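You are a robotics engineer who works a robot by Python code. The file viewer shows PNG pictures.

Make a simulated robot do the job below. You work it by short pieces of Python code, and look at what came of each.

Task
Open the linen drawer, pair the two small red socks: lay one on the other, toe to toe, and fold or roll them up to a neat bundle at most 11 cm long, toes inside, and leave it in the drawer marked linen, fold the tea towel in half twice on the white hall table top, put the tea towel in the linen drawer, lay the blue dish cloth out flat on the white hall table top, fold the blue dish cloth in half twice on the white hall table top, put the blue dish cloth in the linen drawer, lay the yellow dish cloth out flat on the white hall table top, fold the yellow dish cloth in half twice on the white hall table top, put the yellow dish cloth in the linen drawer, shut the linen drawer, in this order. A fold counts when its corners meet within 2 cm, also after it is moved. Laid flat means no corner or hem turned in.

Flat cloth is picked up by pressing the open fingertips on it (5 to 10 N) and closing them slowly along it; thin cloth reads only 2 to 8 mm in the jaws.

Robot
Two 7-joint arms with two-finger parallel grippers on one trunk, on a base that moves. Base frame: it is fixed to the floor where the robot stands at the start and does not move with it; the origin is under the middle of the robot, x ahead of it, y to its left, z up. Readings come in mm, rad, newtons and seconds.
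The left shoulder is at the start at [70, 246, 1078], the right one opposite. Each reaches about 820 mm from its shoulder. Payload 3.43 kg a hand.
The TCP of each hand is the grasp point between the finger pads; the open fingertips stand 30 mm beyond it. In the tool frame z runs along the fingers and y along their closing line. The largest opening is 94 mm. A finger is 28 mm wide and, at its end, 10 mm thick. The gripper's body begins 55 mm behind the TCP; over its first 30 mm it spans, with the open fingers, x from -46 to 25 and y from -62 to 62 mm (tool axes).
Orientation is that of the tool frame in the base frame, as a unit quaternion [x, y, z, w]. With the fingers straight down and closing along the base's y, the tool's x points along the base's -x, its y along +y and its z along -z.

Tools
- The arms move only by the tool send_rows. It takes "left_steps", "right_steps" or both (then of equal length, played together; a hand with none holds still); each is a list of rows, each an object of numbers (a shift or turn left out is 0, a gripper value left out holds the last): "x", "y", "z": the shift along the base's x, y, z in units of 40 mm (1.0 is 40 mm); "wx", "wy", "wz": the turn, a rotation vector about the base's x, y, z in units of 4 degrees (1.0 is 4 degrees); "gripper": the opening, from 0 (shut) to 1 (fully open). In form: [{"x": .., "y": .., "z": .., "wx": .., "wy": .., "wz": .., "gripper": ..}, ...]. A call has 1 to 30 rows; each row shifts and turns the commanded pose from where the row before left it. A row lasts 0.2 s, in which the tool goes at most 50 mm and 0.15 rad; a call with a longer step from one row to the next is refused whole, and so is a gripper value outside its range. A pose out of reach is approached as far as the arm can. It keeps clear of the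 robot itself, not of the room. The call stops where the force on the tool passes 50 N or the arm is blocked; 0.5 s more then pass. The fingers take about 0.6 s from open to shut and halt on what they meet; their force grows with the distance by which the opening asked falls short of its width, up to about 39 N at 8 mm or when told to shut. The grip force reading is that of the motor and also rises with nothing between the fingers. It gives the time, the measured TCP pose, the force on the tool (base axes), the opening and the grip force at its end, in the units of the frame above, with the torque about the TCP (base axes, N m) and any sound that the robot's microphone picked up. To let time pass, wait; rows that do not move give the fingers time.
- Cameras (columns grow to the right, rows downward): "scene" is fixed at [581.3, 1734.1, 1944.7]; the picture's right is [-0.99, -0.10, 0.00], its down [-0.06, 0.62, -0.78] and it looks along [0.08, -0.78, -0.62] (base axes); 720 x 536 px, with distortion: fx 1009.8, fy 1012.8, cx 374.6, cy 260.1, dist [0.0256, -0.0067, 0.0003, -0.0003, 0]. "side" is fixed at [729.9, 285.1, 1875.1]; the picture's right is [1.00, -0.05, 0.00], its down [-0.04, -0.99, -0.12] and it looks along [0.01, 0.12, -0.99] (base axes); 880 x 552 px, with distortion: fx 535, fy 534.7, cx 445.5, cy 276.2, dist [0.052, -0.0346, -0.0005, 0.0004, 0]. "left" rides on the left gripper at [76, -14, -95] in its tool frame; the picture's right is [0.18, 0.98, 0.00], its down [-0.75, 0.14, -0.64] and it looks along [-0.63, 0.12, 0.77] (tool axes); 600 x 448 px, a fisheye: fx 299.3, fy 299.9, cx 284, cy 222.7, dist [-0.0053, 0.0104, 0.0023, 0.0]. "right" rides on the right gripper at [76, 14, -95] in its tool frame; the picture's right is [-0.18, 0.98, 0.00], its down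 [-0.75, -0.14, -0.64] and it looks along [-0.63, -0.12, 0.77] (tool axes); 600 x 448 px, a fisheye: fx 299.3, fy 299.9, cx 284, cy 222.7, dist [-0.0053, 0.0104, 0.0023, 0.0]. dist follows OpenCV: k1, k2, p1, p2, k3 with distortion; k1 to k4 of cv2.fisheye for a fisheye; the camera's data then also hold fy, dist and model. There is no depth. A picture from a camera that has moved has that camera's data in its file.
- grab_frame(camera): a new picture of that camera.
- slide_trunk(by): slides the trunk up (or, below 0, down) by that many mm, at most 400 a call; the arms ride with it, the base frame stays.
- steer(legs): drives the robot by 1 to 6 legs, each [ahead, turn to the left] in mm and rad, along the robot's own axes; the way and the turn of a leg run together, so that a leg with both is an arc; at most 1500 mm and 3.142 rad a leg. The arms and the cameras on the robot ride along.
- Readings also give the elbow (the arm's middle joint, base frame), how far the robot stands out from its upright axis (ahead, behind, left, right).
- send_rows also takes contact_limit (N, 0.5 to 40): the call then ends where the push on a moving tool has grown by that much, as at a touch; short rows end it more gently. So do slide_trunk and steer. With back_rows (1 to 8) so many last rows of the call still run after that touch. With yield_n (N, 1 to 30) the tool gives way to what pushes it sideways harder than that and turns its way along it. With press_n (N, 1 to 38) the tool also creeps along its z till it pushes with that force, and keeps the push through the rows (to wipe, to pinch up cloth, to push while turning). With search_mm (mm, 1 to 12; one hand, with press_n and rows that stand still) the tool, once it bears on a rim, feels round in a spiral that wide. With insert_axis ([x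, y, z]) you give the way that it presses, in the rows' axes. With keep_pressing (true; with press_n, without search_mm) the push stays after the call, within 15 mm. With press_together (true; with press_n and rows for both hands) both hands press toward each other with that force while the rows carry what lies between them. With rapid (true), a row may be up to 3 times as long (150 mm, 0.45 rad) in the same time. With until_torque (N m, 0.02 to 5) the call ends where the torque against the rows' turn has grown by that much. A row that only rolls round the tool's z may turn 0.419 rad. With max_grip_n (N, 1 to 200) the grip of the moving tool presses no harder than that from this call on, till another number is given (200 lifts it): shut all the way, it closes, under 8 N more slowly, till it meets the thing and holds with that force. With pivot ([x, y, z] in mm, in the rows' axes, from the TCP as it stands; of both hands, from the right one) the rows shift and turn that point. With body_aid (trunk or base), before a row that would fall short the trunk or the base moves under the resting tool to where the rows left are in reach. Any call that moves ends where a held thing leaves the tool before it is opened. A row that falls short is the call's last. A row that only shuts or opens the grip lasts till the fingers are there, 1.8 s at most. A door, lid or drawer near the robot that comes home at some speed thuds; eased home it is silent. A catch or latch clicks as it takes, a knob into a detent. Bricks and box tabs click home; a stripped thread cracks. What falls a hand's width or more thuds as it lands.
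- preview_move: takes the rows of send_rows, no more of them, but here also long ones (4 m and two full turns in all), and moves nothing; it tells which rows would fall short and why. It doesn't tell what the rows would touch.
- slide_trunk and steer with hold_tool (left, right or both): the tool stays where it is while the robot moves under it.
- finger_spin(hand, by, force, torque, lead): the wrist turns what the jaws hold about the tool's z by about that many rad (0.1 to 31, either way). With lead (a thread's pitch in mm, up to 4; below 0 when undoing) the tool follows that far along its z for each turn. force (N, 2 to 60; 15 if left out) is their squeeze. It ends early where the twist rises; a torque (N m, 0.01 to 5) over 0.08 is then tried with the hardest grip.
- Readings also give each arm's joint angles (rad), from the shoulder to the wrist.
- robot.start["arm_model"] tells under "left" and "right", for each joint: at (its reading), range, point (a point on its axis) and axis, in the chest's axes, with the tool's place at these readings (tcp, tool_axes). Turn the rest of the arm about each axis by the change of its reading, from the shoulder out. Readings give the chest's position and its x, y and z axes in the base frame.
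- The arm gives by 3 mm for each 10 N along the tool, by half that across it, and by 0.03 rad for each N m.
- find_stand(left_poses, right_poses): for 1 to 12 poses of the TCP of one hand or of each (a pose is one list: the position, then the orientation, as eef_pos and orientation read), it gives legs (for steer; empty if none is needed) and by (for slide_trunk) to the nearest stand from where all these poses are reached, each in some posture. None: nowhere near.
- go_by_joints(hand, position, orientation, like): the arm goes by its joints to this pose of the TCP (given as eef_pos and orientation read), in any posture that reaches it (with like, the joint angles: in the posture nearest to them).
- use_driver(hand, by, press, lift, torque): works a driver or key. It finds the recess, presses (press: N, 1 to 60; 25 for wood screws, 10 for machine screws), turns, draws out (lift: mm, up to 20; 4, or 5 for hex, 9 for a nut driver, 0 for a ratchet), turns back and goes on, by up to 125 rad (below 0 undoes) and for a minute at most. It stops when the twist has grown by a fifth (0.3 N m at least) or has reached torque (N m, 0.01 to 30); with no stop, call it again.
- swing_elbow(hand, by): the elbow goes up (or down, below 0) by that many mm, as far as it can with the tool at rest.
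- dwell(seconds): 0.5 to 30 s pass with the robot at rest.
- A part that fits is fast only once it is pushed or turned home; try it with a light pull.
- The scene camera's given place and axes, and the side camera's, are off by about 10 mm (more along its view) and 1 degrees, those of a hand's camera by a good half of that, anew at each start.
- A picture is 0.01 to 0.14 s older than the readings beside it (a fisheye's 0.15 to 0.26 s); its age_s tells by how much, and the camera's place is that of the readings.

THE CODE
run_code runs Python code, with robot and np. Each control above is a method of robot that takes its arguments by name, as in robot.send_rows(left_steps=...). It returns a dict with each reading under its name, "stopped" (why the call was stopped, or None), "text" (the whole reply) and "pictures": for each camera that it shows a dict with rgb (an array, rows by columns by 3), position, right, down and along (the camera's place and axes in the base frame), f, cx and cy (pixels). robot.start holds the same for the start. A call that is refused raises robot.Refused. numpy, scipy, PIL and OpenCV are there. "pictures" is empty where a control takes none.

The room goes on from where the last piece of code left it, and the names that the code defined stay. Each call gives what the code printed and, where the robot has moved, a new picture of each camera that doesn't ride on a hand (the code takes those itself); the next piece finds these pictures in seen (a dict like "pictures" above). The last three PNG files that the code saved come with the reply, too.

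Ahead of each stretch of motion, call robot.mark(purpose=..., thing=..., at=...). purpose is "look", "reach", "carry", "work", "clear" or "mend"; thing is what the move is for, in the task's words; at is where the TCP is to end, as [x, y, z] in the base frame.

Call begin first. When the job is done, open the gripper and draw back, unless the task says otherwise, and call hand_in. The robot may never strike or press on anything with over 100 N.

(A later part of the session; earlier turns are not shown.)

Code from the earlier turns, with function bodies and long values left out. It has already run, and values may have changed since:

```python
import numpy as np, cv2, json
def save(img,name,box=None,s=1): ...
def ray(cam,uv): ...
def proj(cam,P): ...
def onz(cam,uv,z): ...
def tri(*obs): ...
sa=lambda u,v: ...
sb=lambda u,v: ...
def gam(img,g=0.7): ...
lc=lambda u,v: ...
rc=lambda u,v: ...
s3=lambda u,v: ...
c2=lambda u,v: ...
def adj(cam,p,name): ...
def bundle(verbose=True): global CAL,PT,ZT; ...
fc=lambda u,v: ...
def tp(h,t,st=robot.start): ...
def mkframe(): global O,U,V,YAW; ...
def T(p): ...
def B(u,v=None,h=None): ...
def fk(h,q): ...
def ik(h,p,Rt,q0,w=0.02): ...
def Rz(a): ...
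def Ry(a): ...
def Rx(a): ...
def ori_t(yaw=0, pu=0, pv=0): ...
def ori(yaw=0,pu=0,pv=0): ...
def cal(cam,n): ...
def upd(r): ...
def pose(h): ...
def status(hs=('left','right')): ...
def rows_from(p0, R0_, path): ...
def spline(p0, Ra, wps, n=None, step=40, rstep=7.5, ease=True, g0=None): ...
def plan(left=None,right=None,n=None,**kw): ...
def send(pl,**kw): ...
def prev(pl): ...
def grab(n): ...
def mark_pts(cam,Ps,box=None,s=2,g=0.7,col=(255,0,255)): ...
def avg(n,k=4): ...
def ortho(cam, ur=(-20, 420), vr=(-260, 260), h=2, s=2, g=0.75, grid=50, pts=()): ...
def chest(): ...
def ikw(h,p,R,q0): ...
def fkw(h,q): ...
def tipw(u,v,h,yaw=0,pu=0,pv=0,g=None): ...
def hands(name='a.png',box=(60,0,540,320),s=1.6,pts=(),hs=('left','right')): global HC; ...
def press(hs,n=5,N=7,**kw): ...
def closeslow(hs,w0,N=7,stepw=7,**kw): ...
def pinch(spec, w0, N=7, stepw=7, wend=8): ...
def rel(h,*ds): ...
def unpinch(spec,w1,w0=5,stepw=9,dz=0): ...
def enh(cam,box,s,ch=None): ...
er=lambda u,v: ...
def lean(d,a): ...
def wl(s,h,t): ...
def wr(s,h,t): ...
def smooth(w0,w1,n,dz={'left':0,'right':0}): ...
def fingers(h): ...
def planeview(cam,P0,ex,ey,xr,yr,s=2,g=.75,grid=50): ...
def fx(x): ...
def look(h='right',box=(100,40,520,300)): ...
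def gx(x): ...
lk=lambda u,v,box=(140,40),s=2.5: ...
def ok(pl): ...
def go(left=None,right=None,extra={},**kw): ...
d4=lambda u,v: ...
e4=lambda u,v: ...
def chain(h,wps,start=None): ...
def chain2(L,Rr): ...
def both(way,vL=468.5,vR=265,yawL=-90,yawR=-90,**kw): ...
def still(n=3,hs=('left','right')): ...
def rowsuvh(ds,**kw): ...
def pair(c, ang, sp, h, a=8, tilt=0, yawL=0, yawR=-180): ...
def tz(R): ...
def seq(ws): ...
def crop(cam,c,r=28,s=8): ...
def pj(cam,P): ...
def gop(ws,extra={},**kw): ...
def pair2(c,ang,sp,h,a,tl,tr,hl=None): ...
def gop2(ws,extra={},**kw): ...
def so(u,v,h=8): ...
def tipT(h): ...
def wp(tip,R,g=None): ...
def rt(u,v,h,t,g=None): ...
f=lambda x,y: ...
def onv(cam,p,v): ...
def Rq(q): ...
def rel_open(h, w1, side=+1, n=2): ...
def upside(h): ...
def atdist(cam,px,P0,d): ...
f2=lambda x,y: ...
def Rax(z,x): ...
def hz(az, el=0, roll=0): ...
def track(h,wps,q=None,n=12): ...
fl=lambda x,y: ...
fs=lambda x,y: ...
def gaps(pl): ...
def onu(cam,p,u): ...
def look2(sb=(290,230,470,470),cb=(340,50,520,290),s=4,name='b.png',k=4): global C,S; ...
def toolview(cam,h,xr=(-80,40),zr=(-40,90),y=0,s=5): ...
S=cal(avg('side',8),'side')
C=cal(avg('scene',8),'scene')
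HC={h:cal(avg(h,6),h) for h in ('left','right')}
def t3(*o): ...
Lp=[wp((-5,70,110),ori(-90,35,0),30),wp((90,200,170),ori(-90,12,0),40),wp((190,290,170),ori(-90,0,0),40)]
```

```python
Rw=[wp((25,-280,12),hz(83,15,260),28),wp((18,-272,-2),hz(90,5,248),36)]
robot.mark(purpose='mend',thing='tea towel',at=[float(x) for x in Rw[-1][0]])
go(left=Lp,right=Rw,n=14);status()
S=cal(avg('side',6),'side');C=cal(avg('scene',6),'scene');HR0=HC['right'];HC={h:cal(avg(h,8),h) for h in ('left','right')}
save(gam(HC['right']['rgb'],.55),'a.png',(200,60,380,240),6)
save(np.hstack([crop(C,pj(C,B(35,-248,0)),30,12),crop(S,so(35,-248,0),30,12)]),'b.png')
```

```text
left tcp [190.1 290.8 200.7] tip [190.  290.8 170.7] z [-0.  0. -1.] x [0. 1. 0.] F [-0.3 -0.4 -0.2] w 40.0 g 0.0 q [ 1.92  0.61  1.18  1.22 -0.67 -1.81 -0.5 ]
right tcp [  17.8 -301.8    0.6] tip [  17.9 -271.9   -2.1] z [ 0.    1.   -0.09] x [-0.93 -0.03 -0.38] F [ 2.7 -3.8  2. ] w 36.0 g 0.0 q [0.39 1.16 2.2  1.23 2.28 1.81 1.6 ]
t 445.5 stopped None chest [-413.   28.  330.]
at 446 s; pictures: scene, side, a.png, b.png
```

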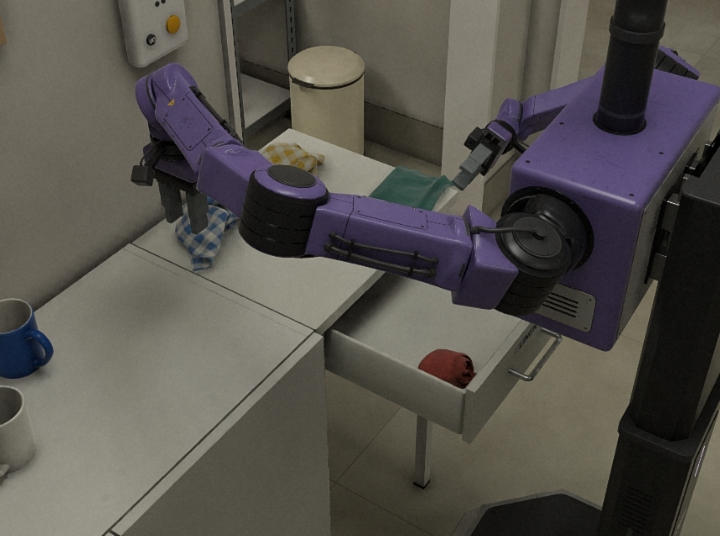

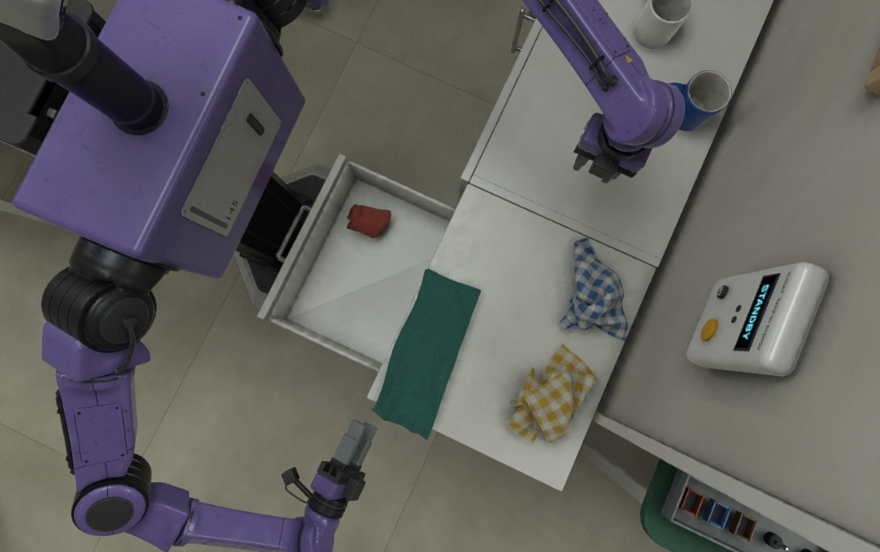

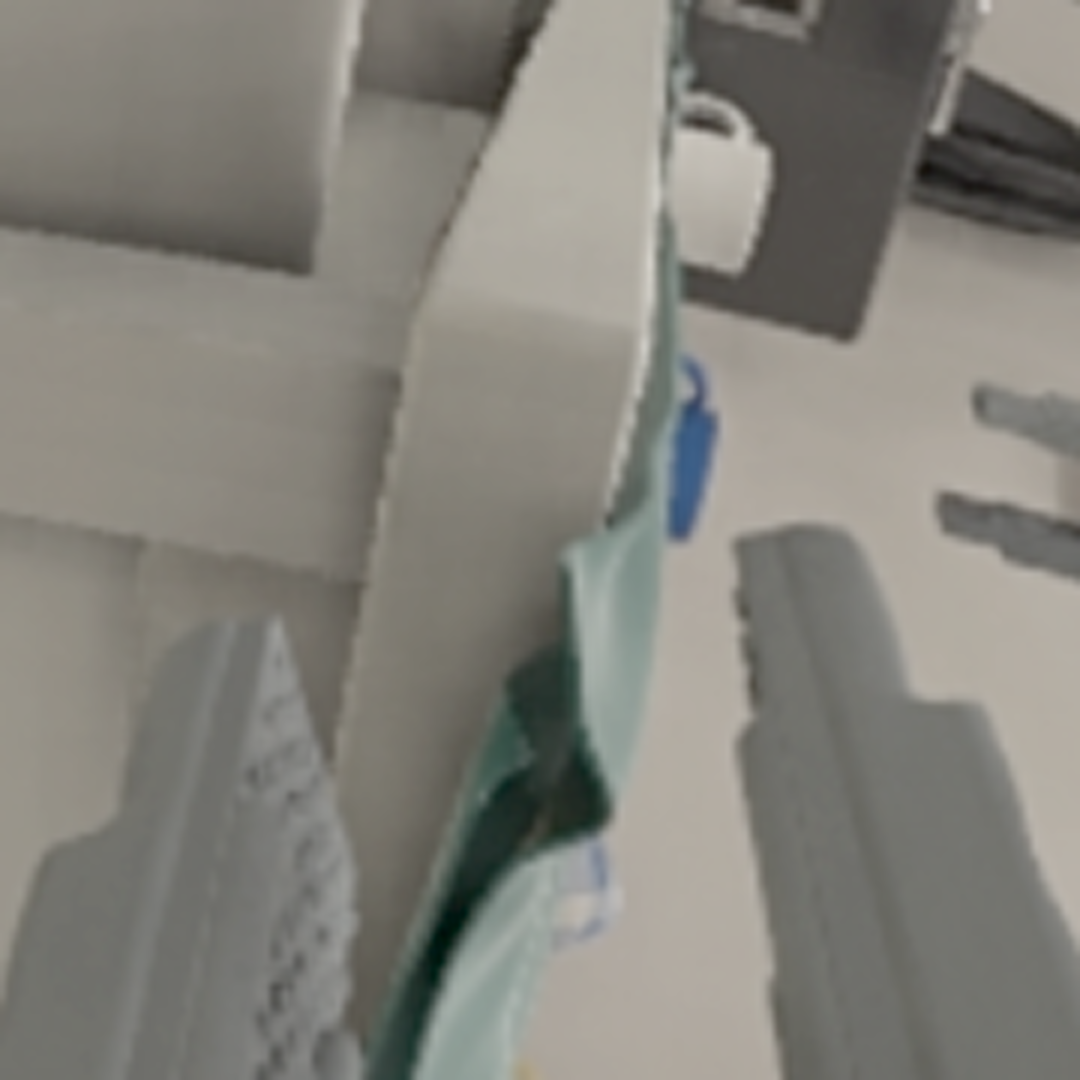

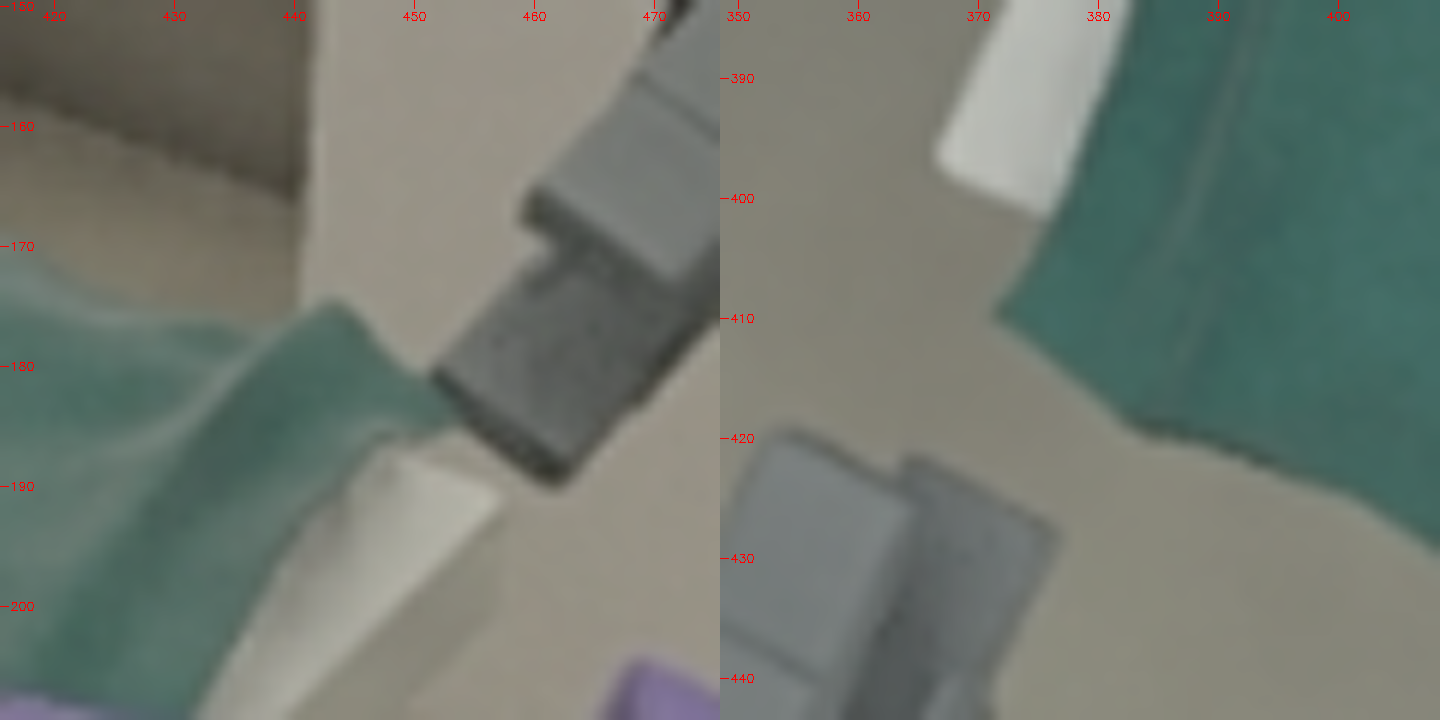

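```python
c=HC['right'];f=lambda x,y:(200+(x+.5)/6-.5,60+(y+.5)/6-.5)
print('TL',t3((c,f(563,552)),(HR0,(252.5,115.5))))
print('apex',t3((c,f(530,750)),(HR0,(268,145))))
print('hem a',t3((c,f(506,682)),(HR0,(259.5,133))))
print('hem b',t3((c,f(480,800)),(HR0,(259,158))), t3((c,f(480,800)),(HR0,(262,148))))
print('ridge',t3((c,f(612,815)),(HR0,(282,153))))
save(np.hstack([enh(c,(265,150,315,215),14,1),cv2.resize(gam(c['rgb'],.45)[150:215,265:315],None,fx=14,fy=14,interpolation=cv2.INTER_CUBIC)]),'a.png')
save(planeview(c,B(0,-248,0),U,np.array([0,0,1.]),(-10,140),(-30,30),s=10,grid=10),'b.png')
```

```text
TL (array([  15.7, -246.7,   -0.8]), array([1.2, 1.2]))
apex (array([  37.7, -247.7,    0.7]), array([1.3, 1.3]))
hem a (array([  31.2, -245. ,   -3.4]), array([0.5, 0.5]))
hem b (array([  40. , -255.8,   -3.1]), array([1.8, 1.8])) (array([  41.4, -249.1,   -3.7]), array([0.7, 0.7]))
ridge (array([  41.2, -250.8,   10.2]), array([1.4, 1.4]))
at 446 s; pictures: a.png, b.png
```

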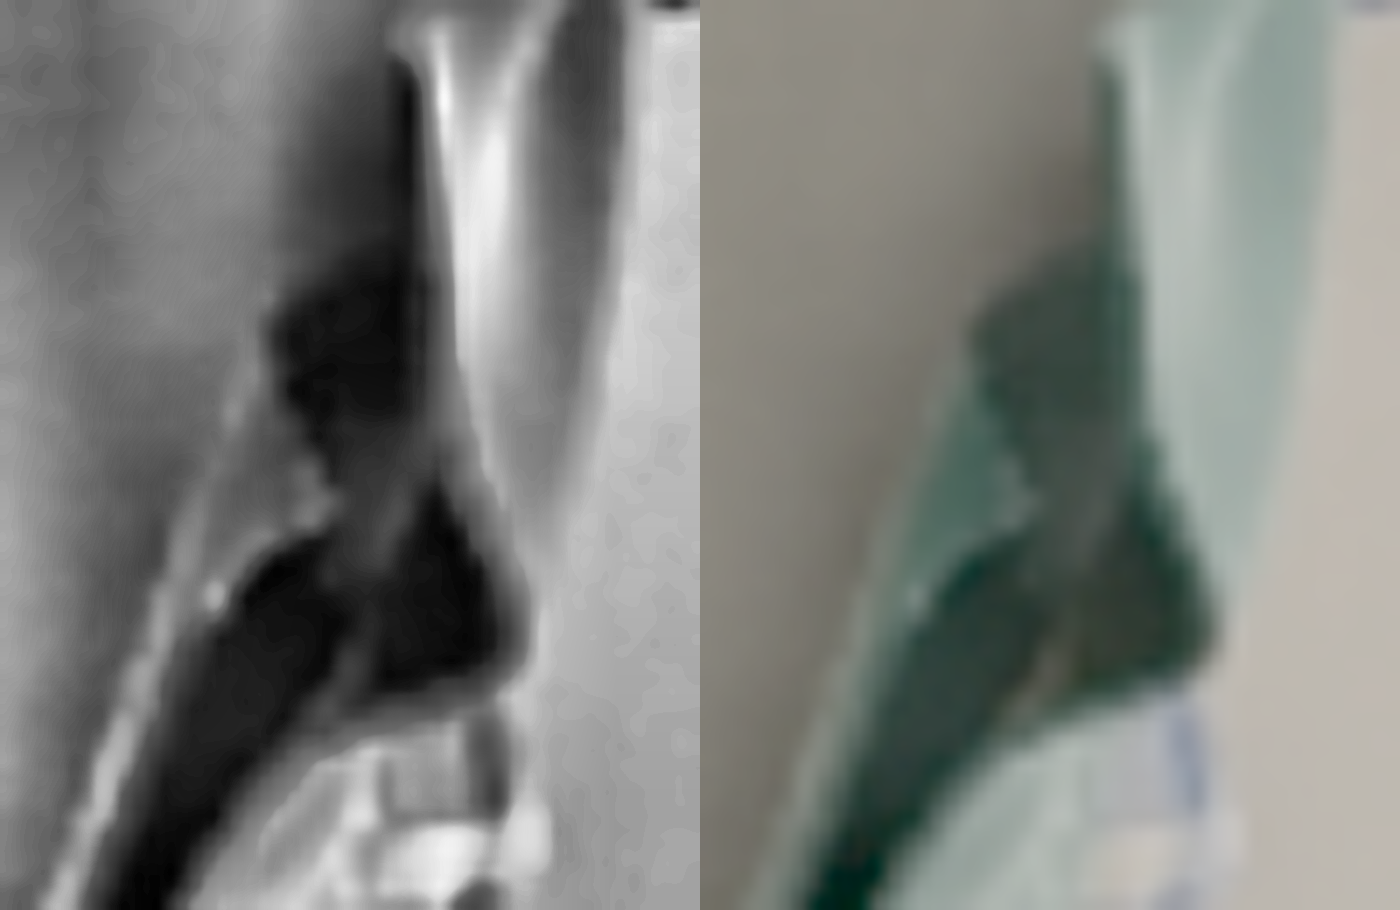

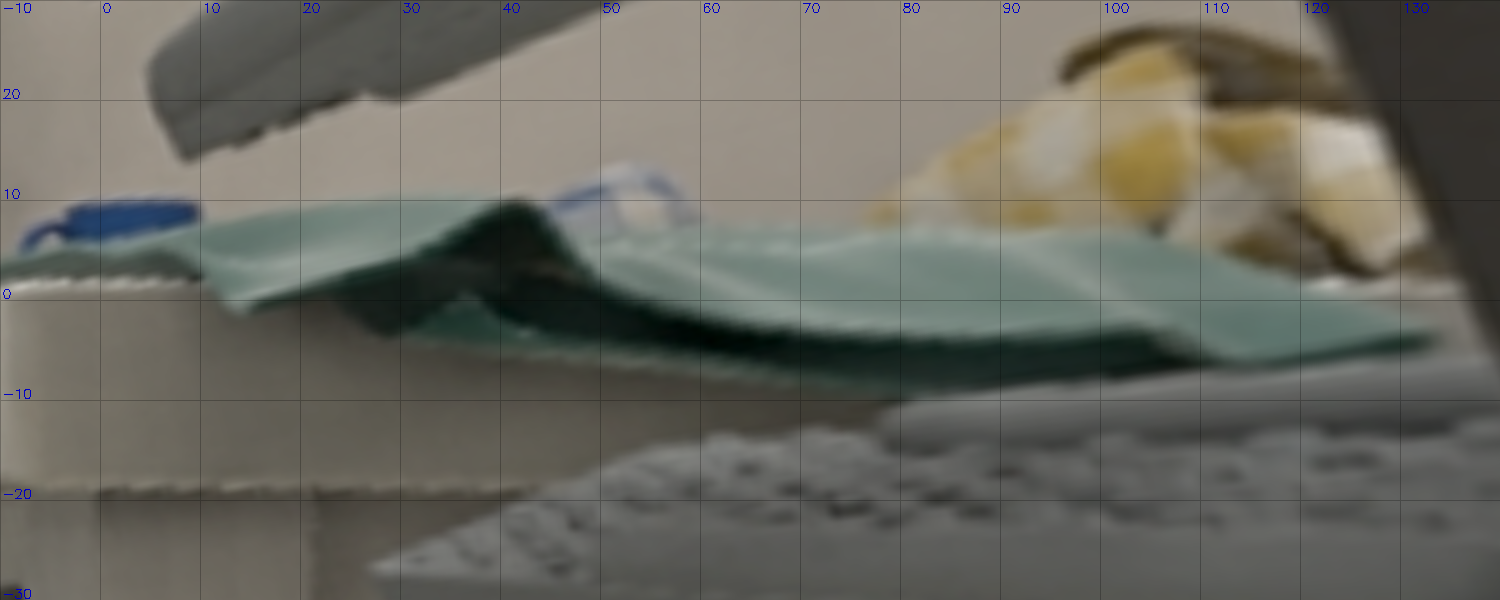

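```python
Rw=[wp((16,-276,0),hz(90,8,200),32),wp((14,-276,3),hz(90,12,145),28),wp((14,-268,5),hz(90,15,95),26),wp((14,-234,5),hz(90,15,90),26)]
print(chain('right',Rw));track('right',Rw)
robot.mark(purpose='mend',thing='tea towel',at=[float(x) for x in Rw[-1][0]])
go(right=Rw[:3],rstep=8);status(['right'])
S=cal(avg('side',4),'side');HC={h:cal(avg(h,4),h) for h in ('right',)}
save(gam(HC['right']['rgb'],.55),'a.png',(200,40,400,240),5)
save(planeview(HC['right'],B(0,-248,0),U,np.array([0,0,1.]),(-10,150),(-30,30),s=9,grid=10),'b.png')
```

```text
every row is in reach
[0.68 1.25 1.79 1.27 2.45 1.74 0.72] (np.float64(1.2700803501039984e-05),)
[ 0.74  1.3   1.75  1.34  2.45  1.65 -0.18] (np.float64(1.3172562275649179e-05),)
[ 0.79  1.33  1.71  1.41  2.46  1.56 -0.98] (np.float64(1.3374246213036422e-05),)
[ 0.79  1.32  1.71  1.51  2.49  1.44 -1.  ] (np.float64(1.4162405729245723e-05),)
right tcp [  14.2 -297.3   12.4] tip [  14.1 -268.3    4.6] z [-0.    0.97 -0.26] x [ 1.   -0.02 -0.09] F [ 2.2 -3.1  0.9] w 24.8 g 0.0 q [ 0.4   1.29  2.2   1.41  2.29  1.6  -0.9 ]
t 450.4 stopped None chest [-413.   28.  329.]
at 450 s; pictures: scene, side, a.png, b.png
```

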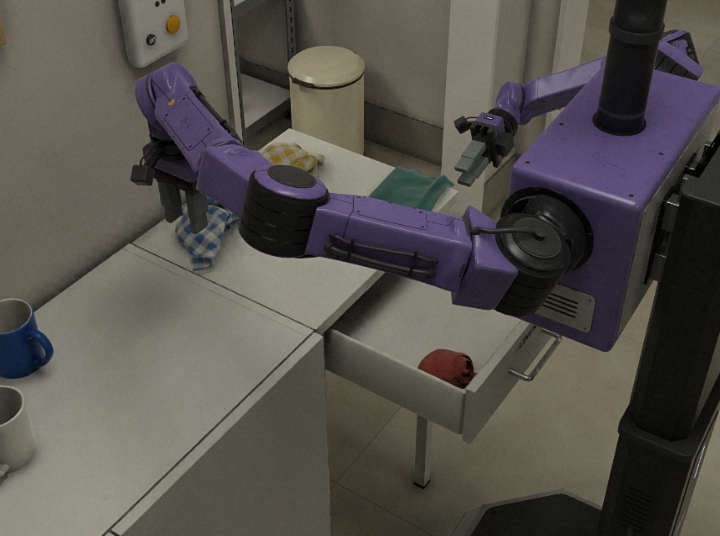

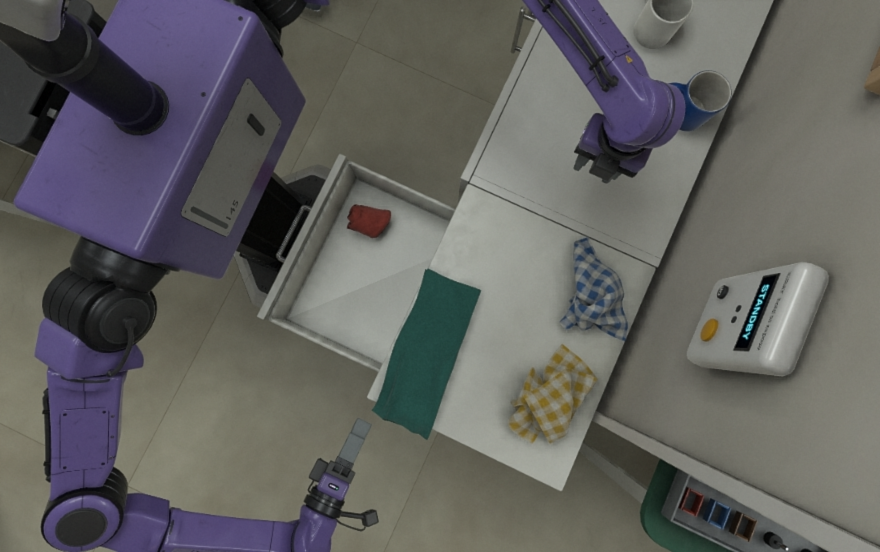

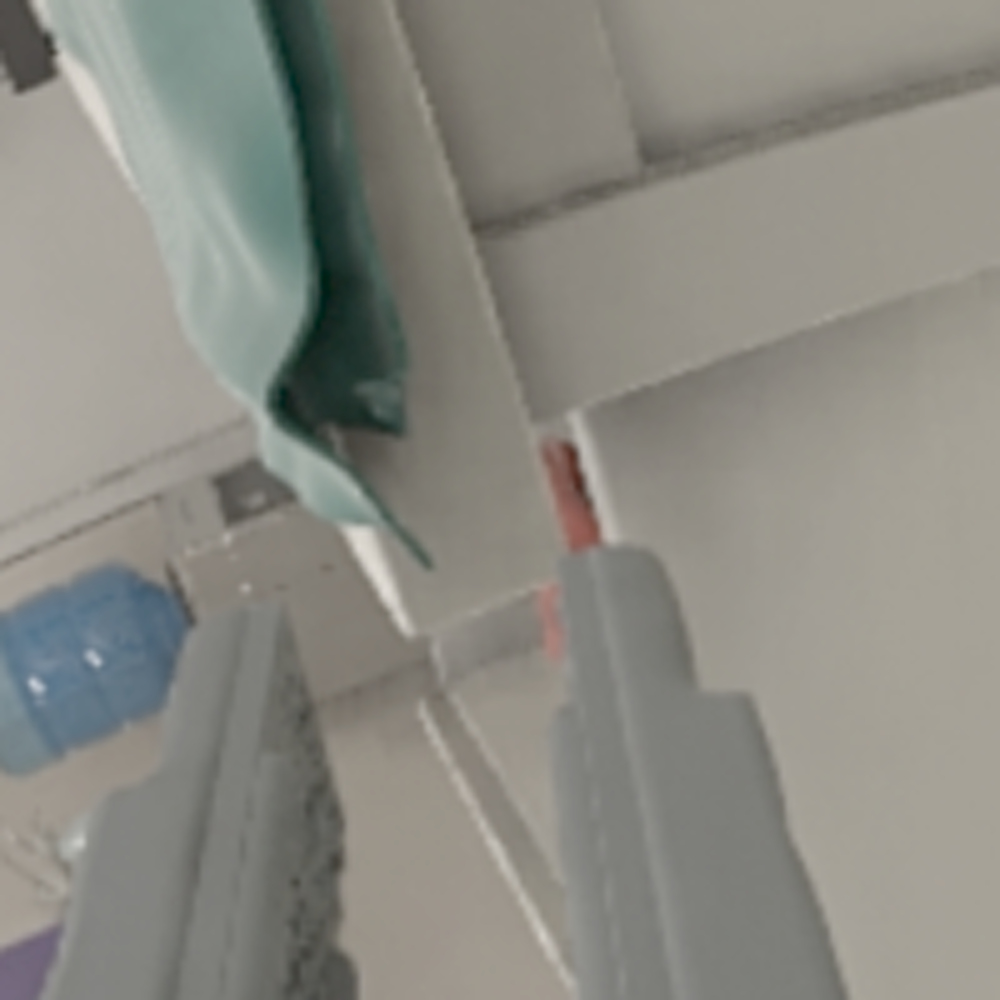

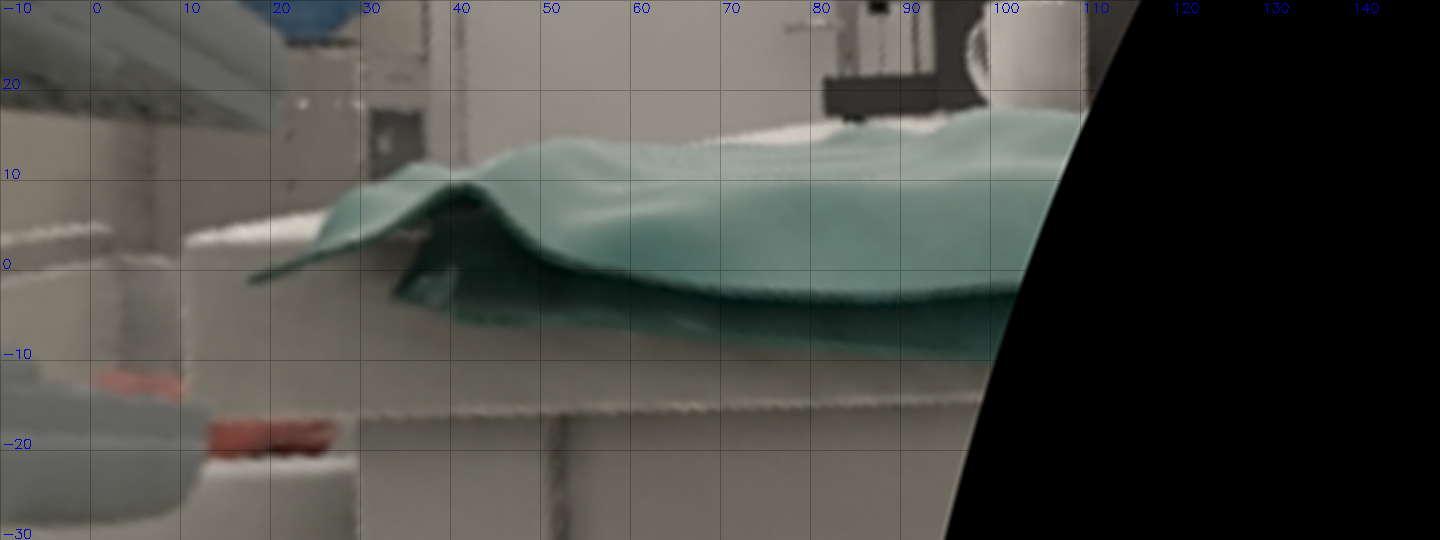

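```python
Rq90=hz(90,15,90)
Rw=[wp((16,-250,6),Rq90),wp((16,-230.5,7),Rq90),wp((17,-230,18),Rq90),wp((20,-228,28),Rq90),wp((28,-220,30),Rq90)]
go(right=Rw,step=10);status(['right'])
S=cal(avg('side',4),'side');C=cal(avg('scene',4),'scene');HC={h:cal(avg(h,4),h) for h in ('right',)}
save(gam(HC['right']['rgb'],.55),'a.png',(200,40,400,240),5)
save(np.hstack([crop(C,pj(C,B(35,-238,20)),30,12),crop(S,so(35,-238,20),30,12)]),'b.png')
```

```text
right tcp [  27.6 -248.5   38.1] tip [  27.7 -219.6   30.2] z [ 0.    0.96 -0.26] x [ 1. -0.  0.] F [ 1.7 -3.2  1.1] w 24.8 g 0.0 q [ 0.44  1.3   2.21  1.57  2.33  1.43 -0.81]
t 452.4 stopped None chest [-413.   28.  329.]
at 452 s; pictures: scene, side, a.png, b.png
```

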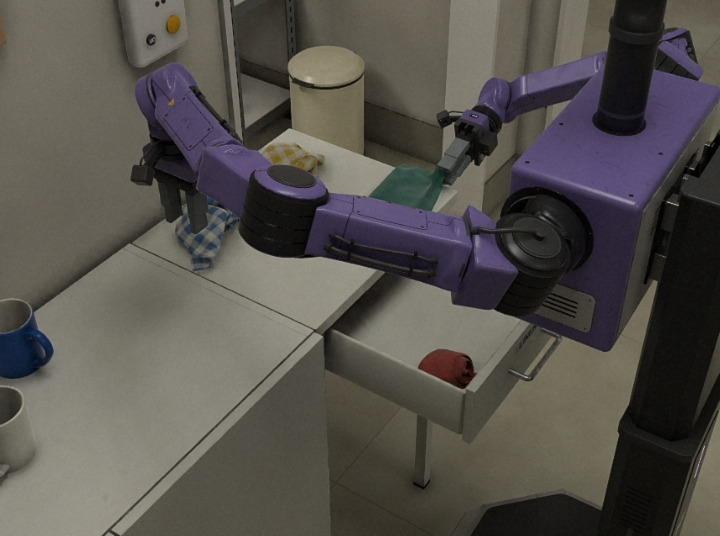

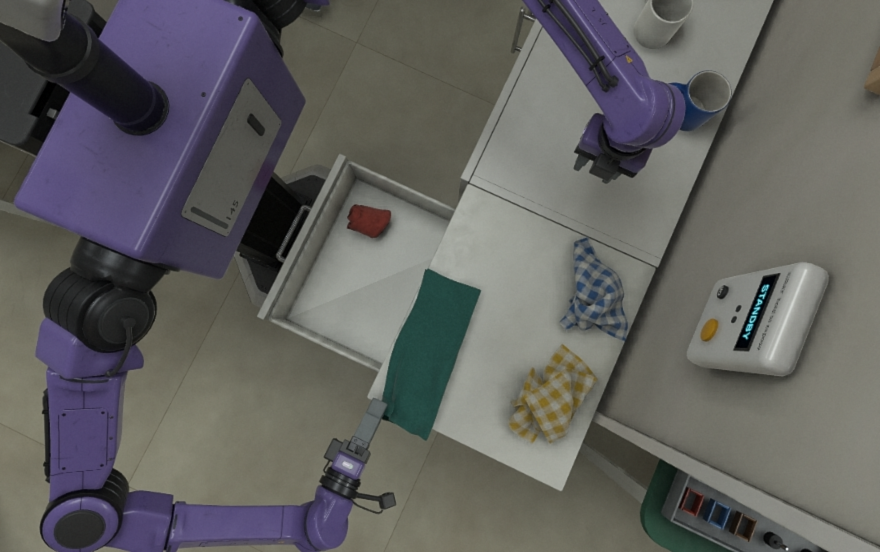

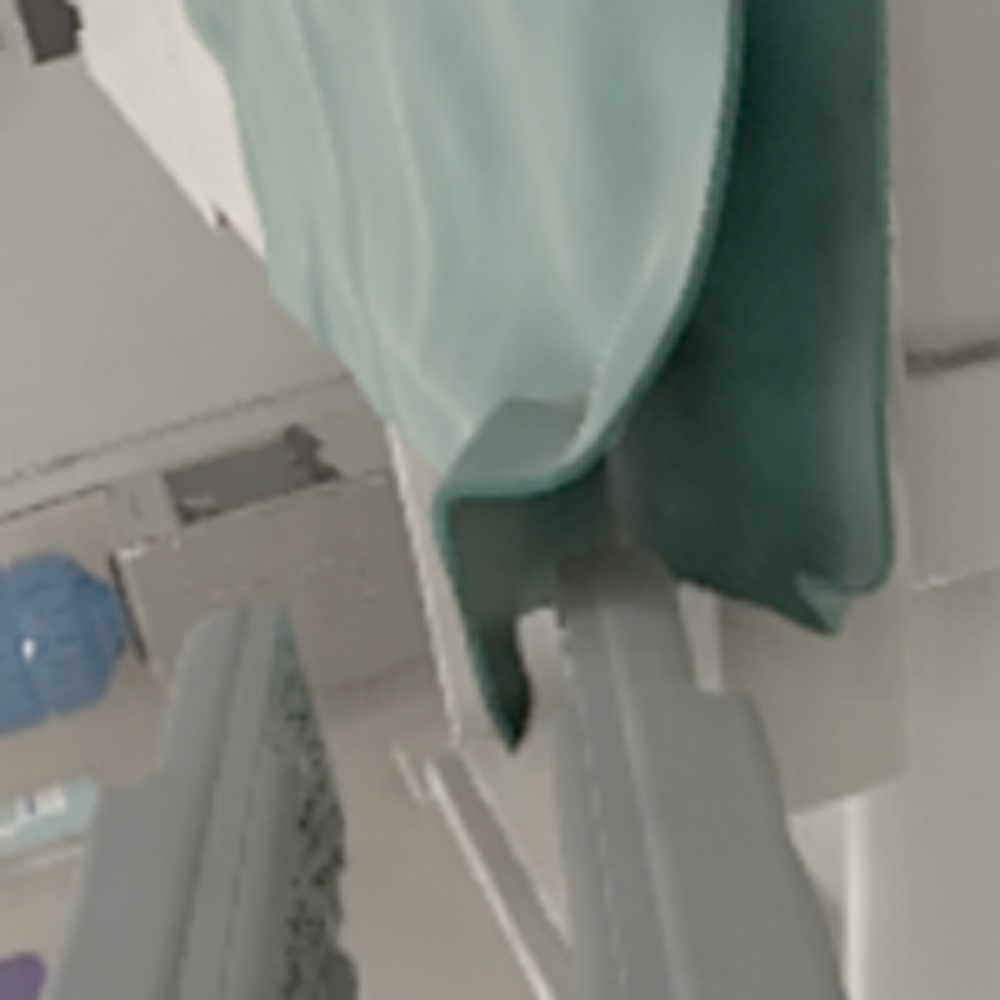

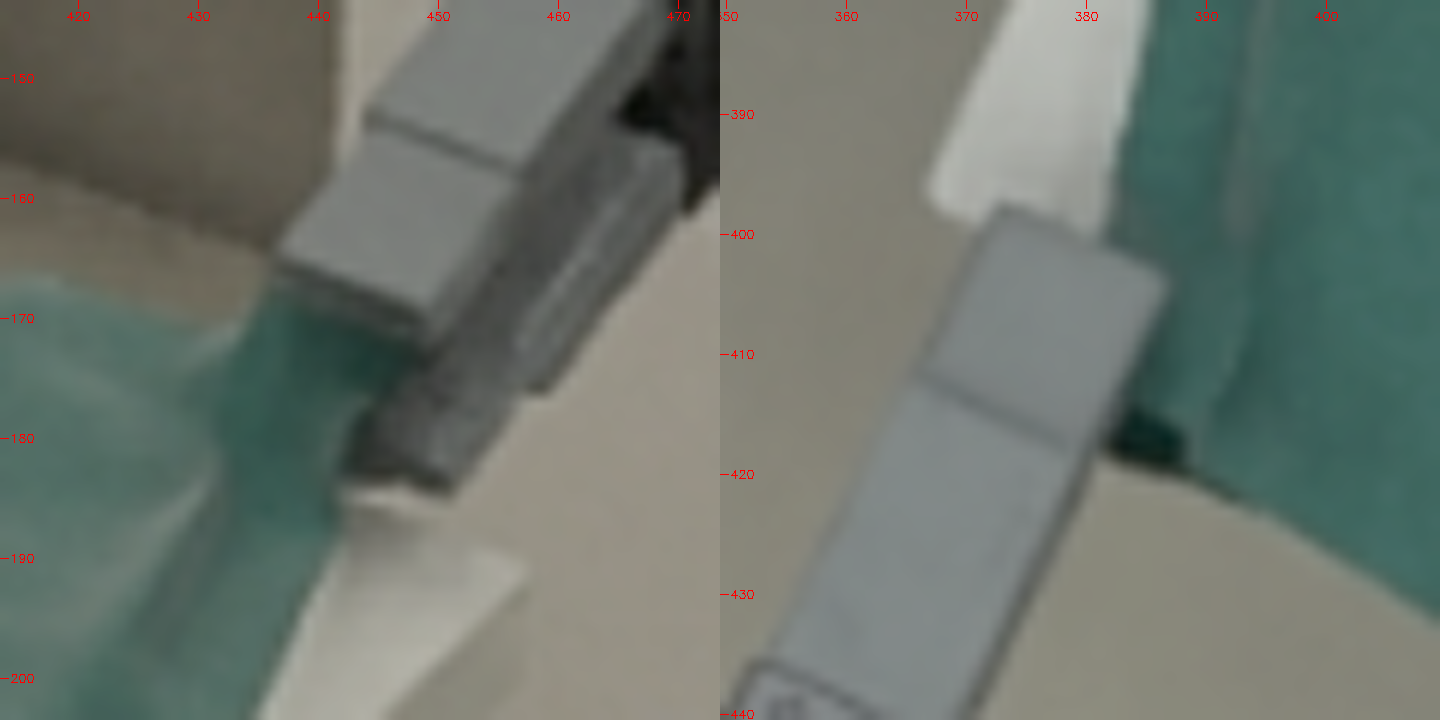

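```python
c=HC['right'];print('TL',t3((c,(302.3,189.6)),(C,(448.5,173.5))))
p,R=pose('right');s=upside('right')
tgt=p-R[:,1]*s*7+3*U
send({'right_steps':rows_from(p,R,[(p+(tgt-p)*.5,R,12),(tgt,R,0),(tgt,R,0),(tgt,R,0)])});status(['right'])
hands('a.png',(200,40,400,240),4,hs=('right',))
Lw=[wp((80,170,170),ori(-90,15,0),36),wp((-15,20,110),ori(-100,45,0),32),wp((-15,-85,45),ori(-100,68,0),30)]
def front(yaw,t): # fingers toward +u turned by yaw, t degrees from the vertical, camera on the +v side
    return hz(yaw,90-t,-90)
print(np.round(front(0,68)-ori(-90,68,0),3))
Lw=[wp((80,170,170),front(0,15),36),wp((-15,20,110),front(-8,45),32),wp((-15,-85,45),front(-12,68),30)]
Rw=[wp((36,-218,45),hz(90,15,100)),wp((48,-217,68),hz(90,15,115)),wp((62,-214,84),hz(90,15,128))]
print(chain2(Lw,Rw));track('left',Lw)
```

```text
TL (array([  26.9, -234.8,   26.9]), array([1.8, 1.8]))
right tcp [  30.4 -250.3   31.7] tip [  30.5 -221.4   23.8] z [ 0.    0.96 -0.26] x [ 1. -0.  0.] F [ 2.3 -3.   1.6] w 1.8 g 39.3 q [ 0.44  1.27  2.21  1.54  2.32  1.44 -0.82]
t 453.3 stopped None chest [-413.   28.  329.]
[[ 0. -0.  0.]
 [ 0. -0.  0.]
 [ 0. -0. -0.]]
every row is in reach
[ 2.1   0.71  1.15  1.98 -1.03 -1.5   0.04] (np.float64(6.0102721767058035e-06),)
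[ 1.94  0.23  1.14  2.33 -1.78 -1.67  1.03] (np.float64(2.14162026706953e-05),)
[ 1.41 -0.12  1.04  1.95 -2.25 -2.15  1.26] (np.float64(1.5385130397478923e-05),)
at 453 s; pictures: scene, side, a.png
```

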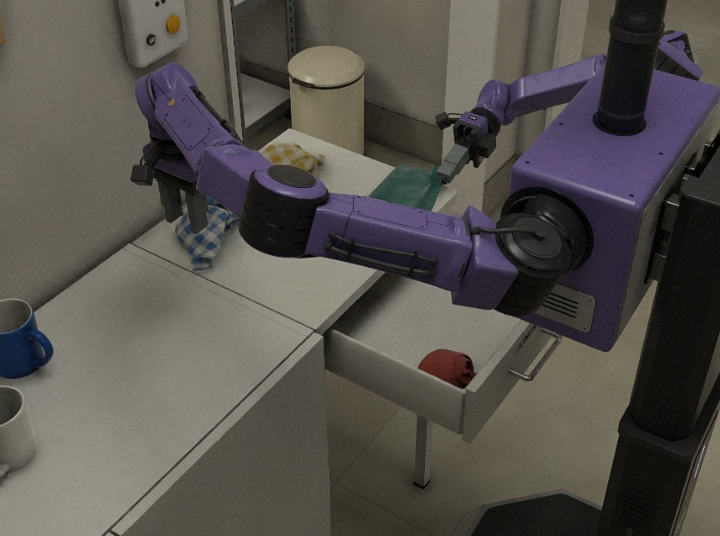

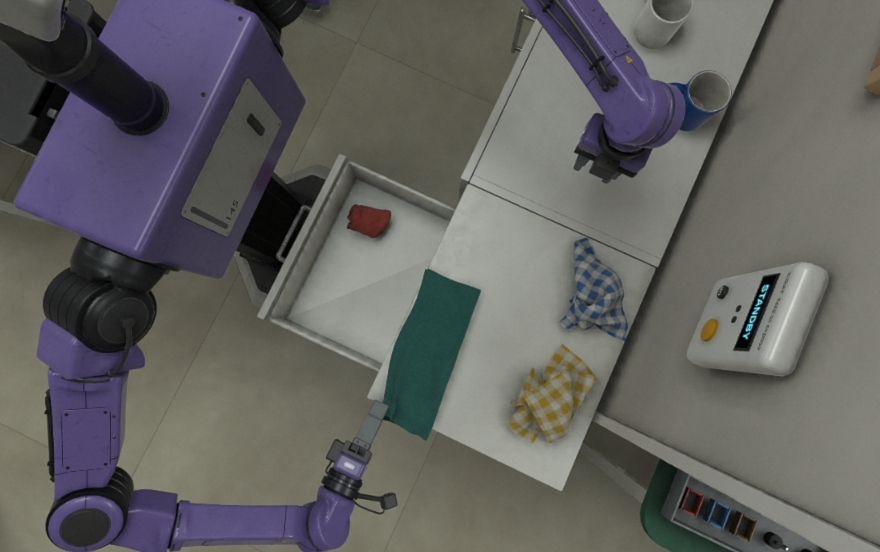

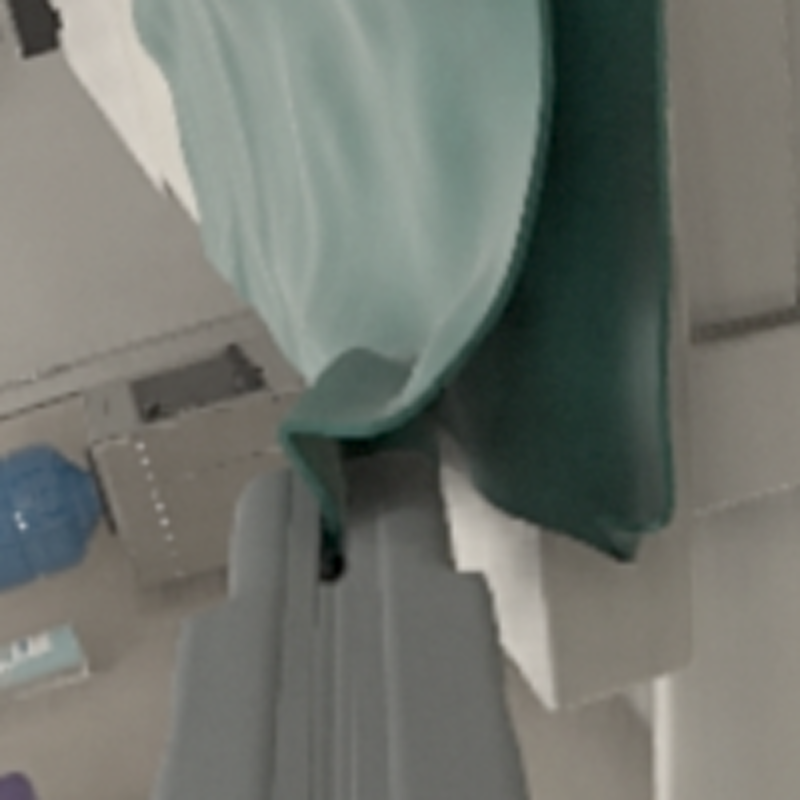

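```python
CR=np.array([-3,0,16.])
def cw(c,R,Ct,g=None):
    p=B(*c)-R@Ct;return (p,R,g) if g is not None else (p,R)
Rw=[cw((30,-237,45),hz(90,15,110),CR),cw((41,-235,65),hz(90,15,130),CR),cw((55,-233,81),hz(90,15,150),CR)]
robot.mark(purpose='mend',thing='tea towel',at=[float(x) for x in Lw[-1][0]])
go(left=Lw,right=Rw);status()
S=cal(avg('side',4),'side');C=cal(avg('scene',4),'scene')
save(ortho(S,(-60,220),(-320,120),h=6,s=2),'b.png')
hands('a.png',(0,0,600,448),1.4)
```

```text
left tcp [-41.6 -79.5  56.1] tip [-14.4 -85.3  44.8] z [ 0.91 -0.19 -0.38] x [ 0.21  0.98 -0.01] F [ 1.7  0.4 -0.2] w 28.8 g 0.1 q [ 1.66 -0.3   0.92  1.94 -2.07 -2.04  1.47]
right tcp [  56.7 -249.4   81.9] tip [  56.6 -220.4   74.2] z [-0.    0.97 -0.25] x [ 0.5  -0.22 -0.84] F [ 2.3 -3.   0.8] w 1.8 g 39.0 q [0.64 1.29 2.11 1.54 2.33 1.48 0.31]
t 457.6 stopped None chest [-413.   28.  331.]
at 458 s; pictures: scene, side, b.png, a.png
```

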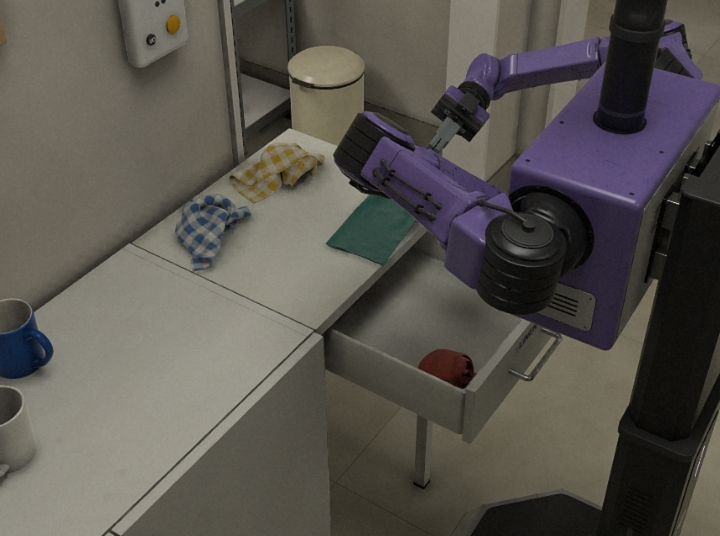

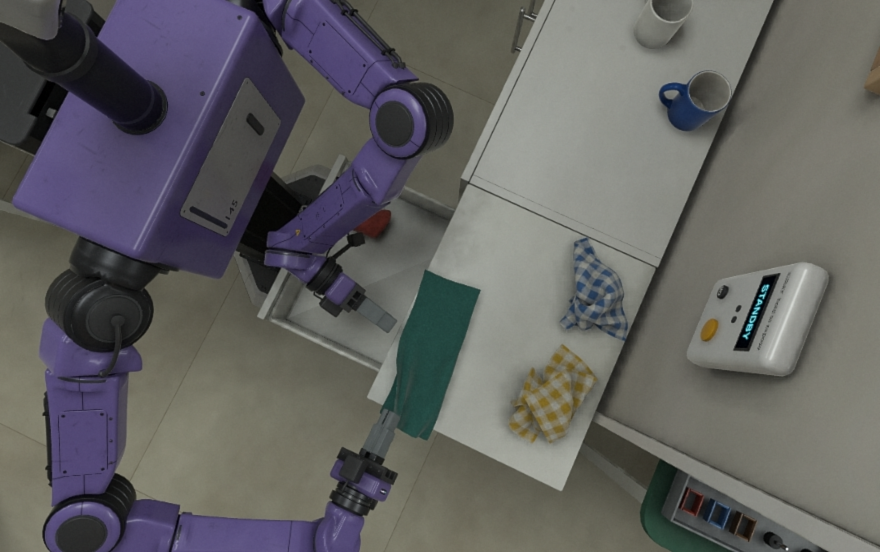

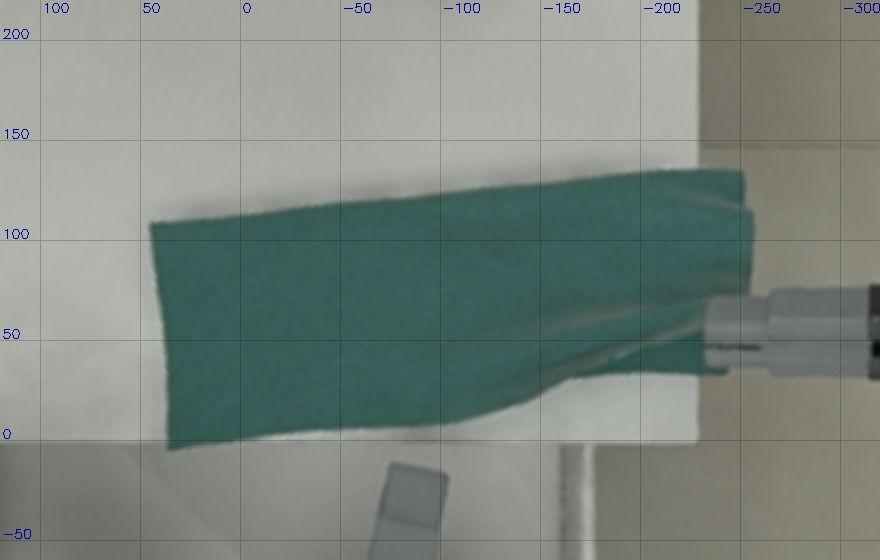

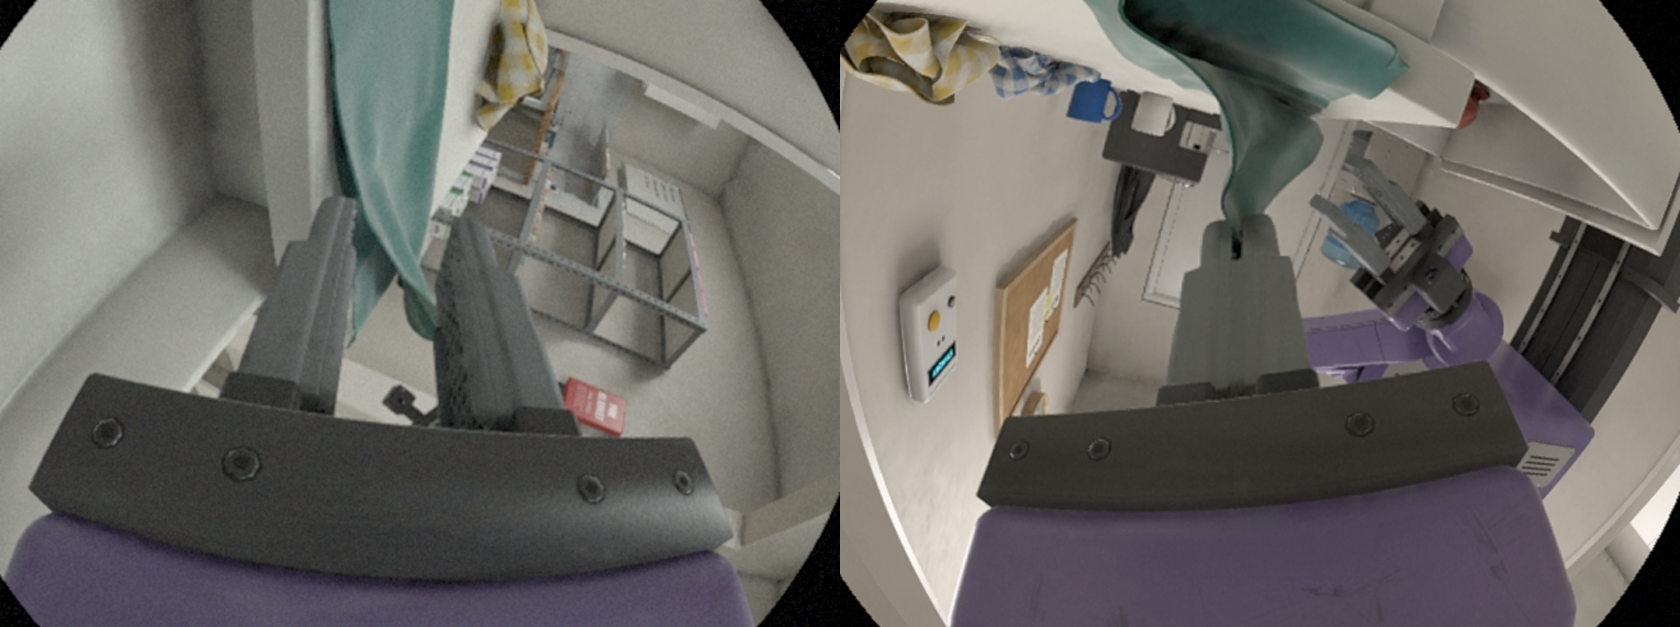

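```python
HC={h:cal(avg(h,5),h) for h in ('left','right')};S=cal(avg('side',6),'side')
Z=np.array([0,0,1.])
save(planeview(HC['right'],B(0,-244,0),U,Z,(-10,160),(-30,90),s=6,grid=10),'a.png')
def pvw(cam,P0,ex,xr,yr,**k): return planeview(cam,P0,ex,Z,xr,yr,**k)
save(np.vstack([pvw(HC['left'],B(u,0,0),-V,(-60,260),(-20,90),s=4,grid=20) for u in (6,25)]),'b.png')
```

```text
at 458 s; pictures: a.png, b.png
```

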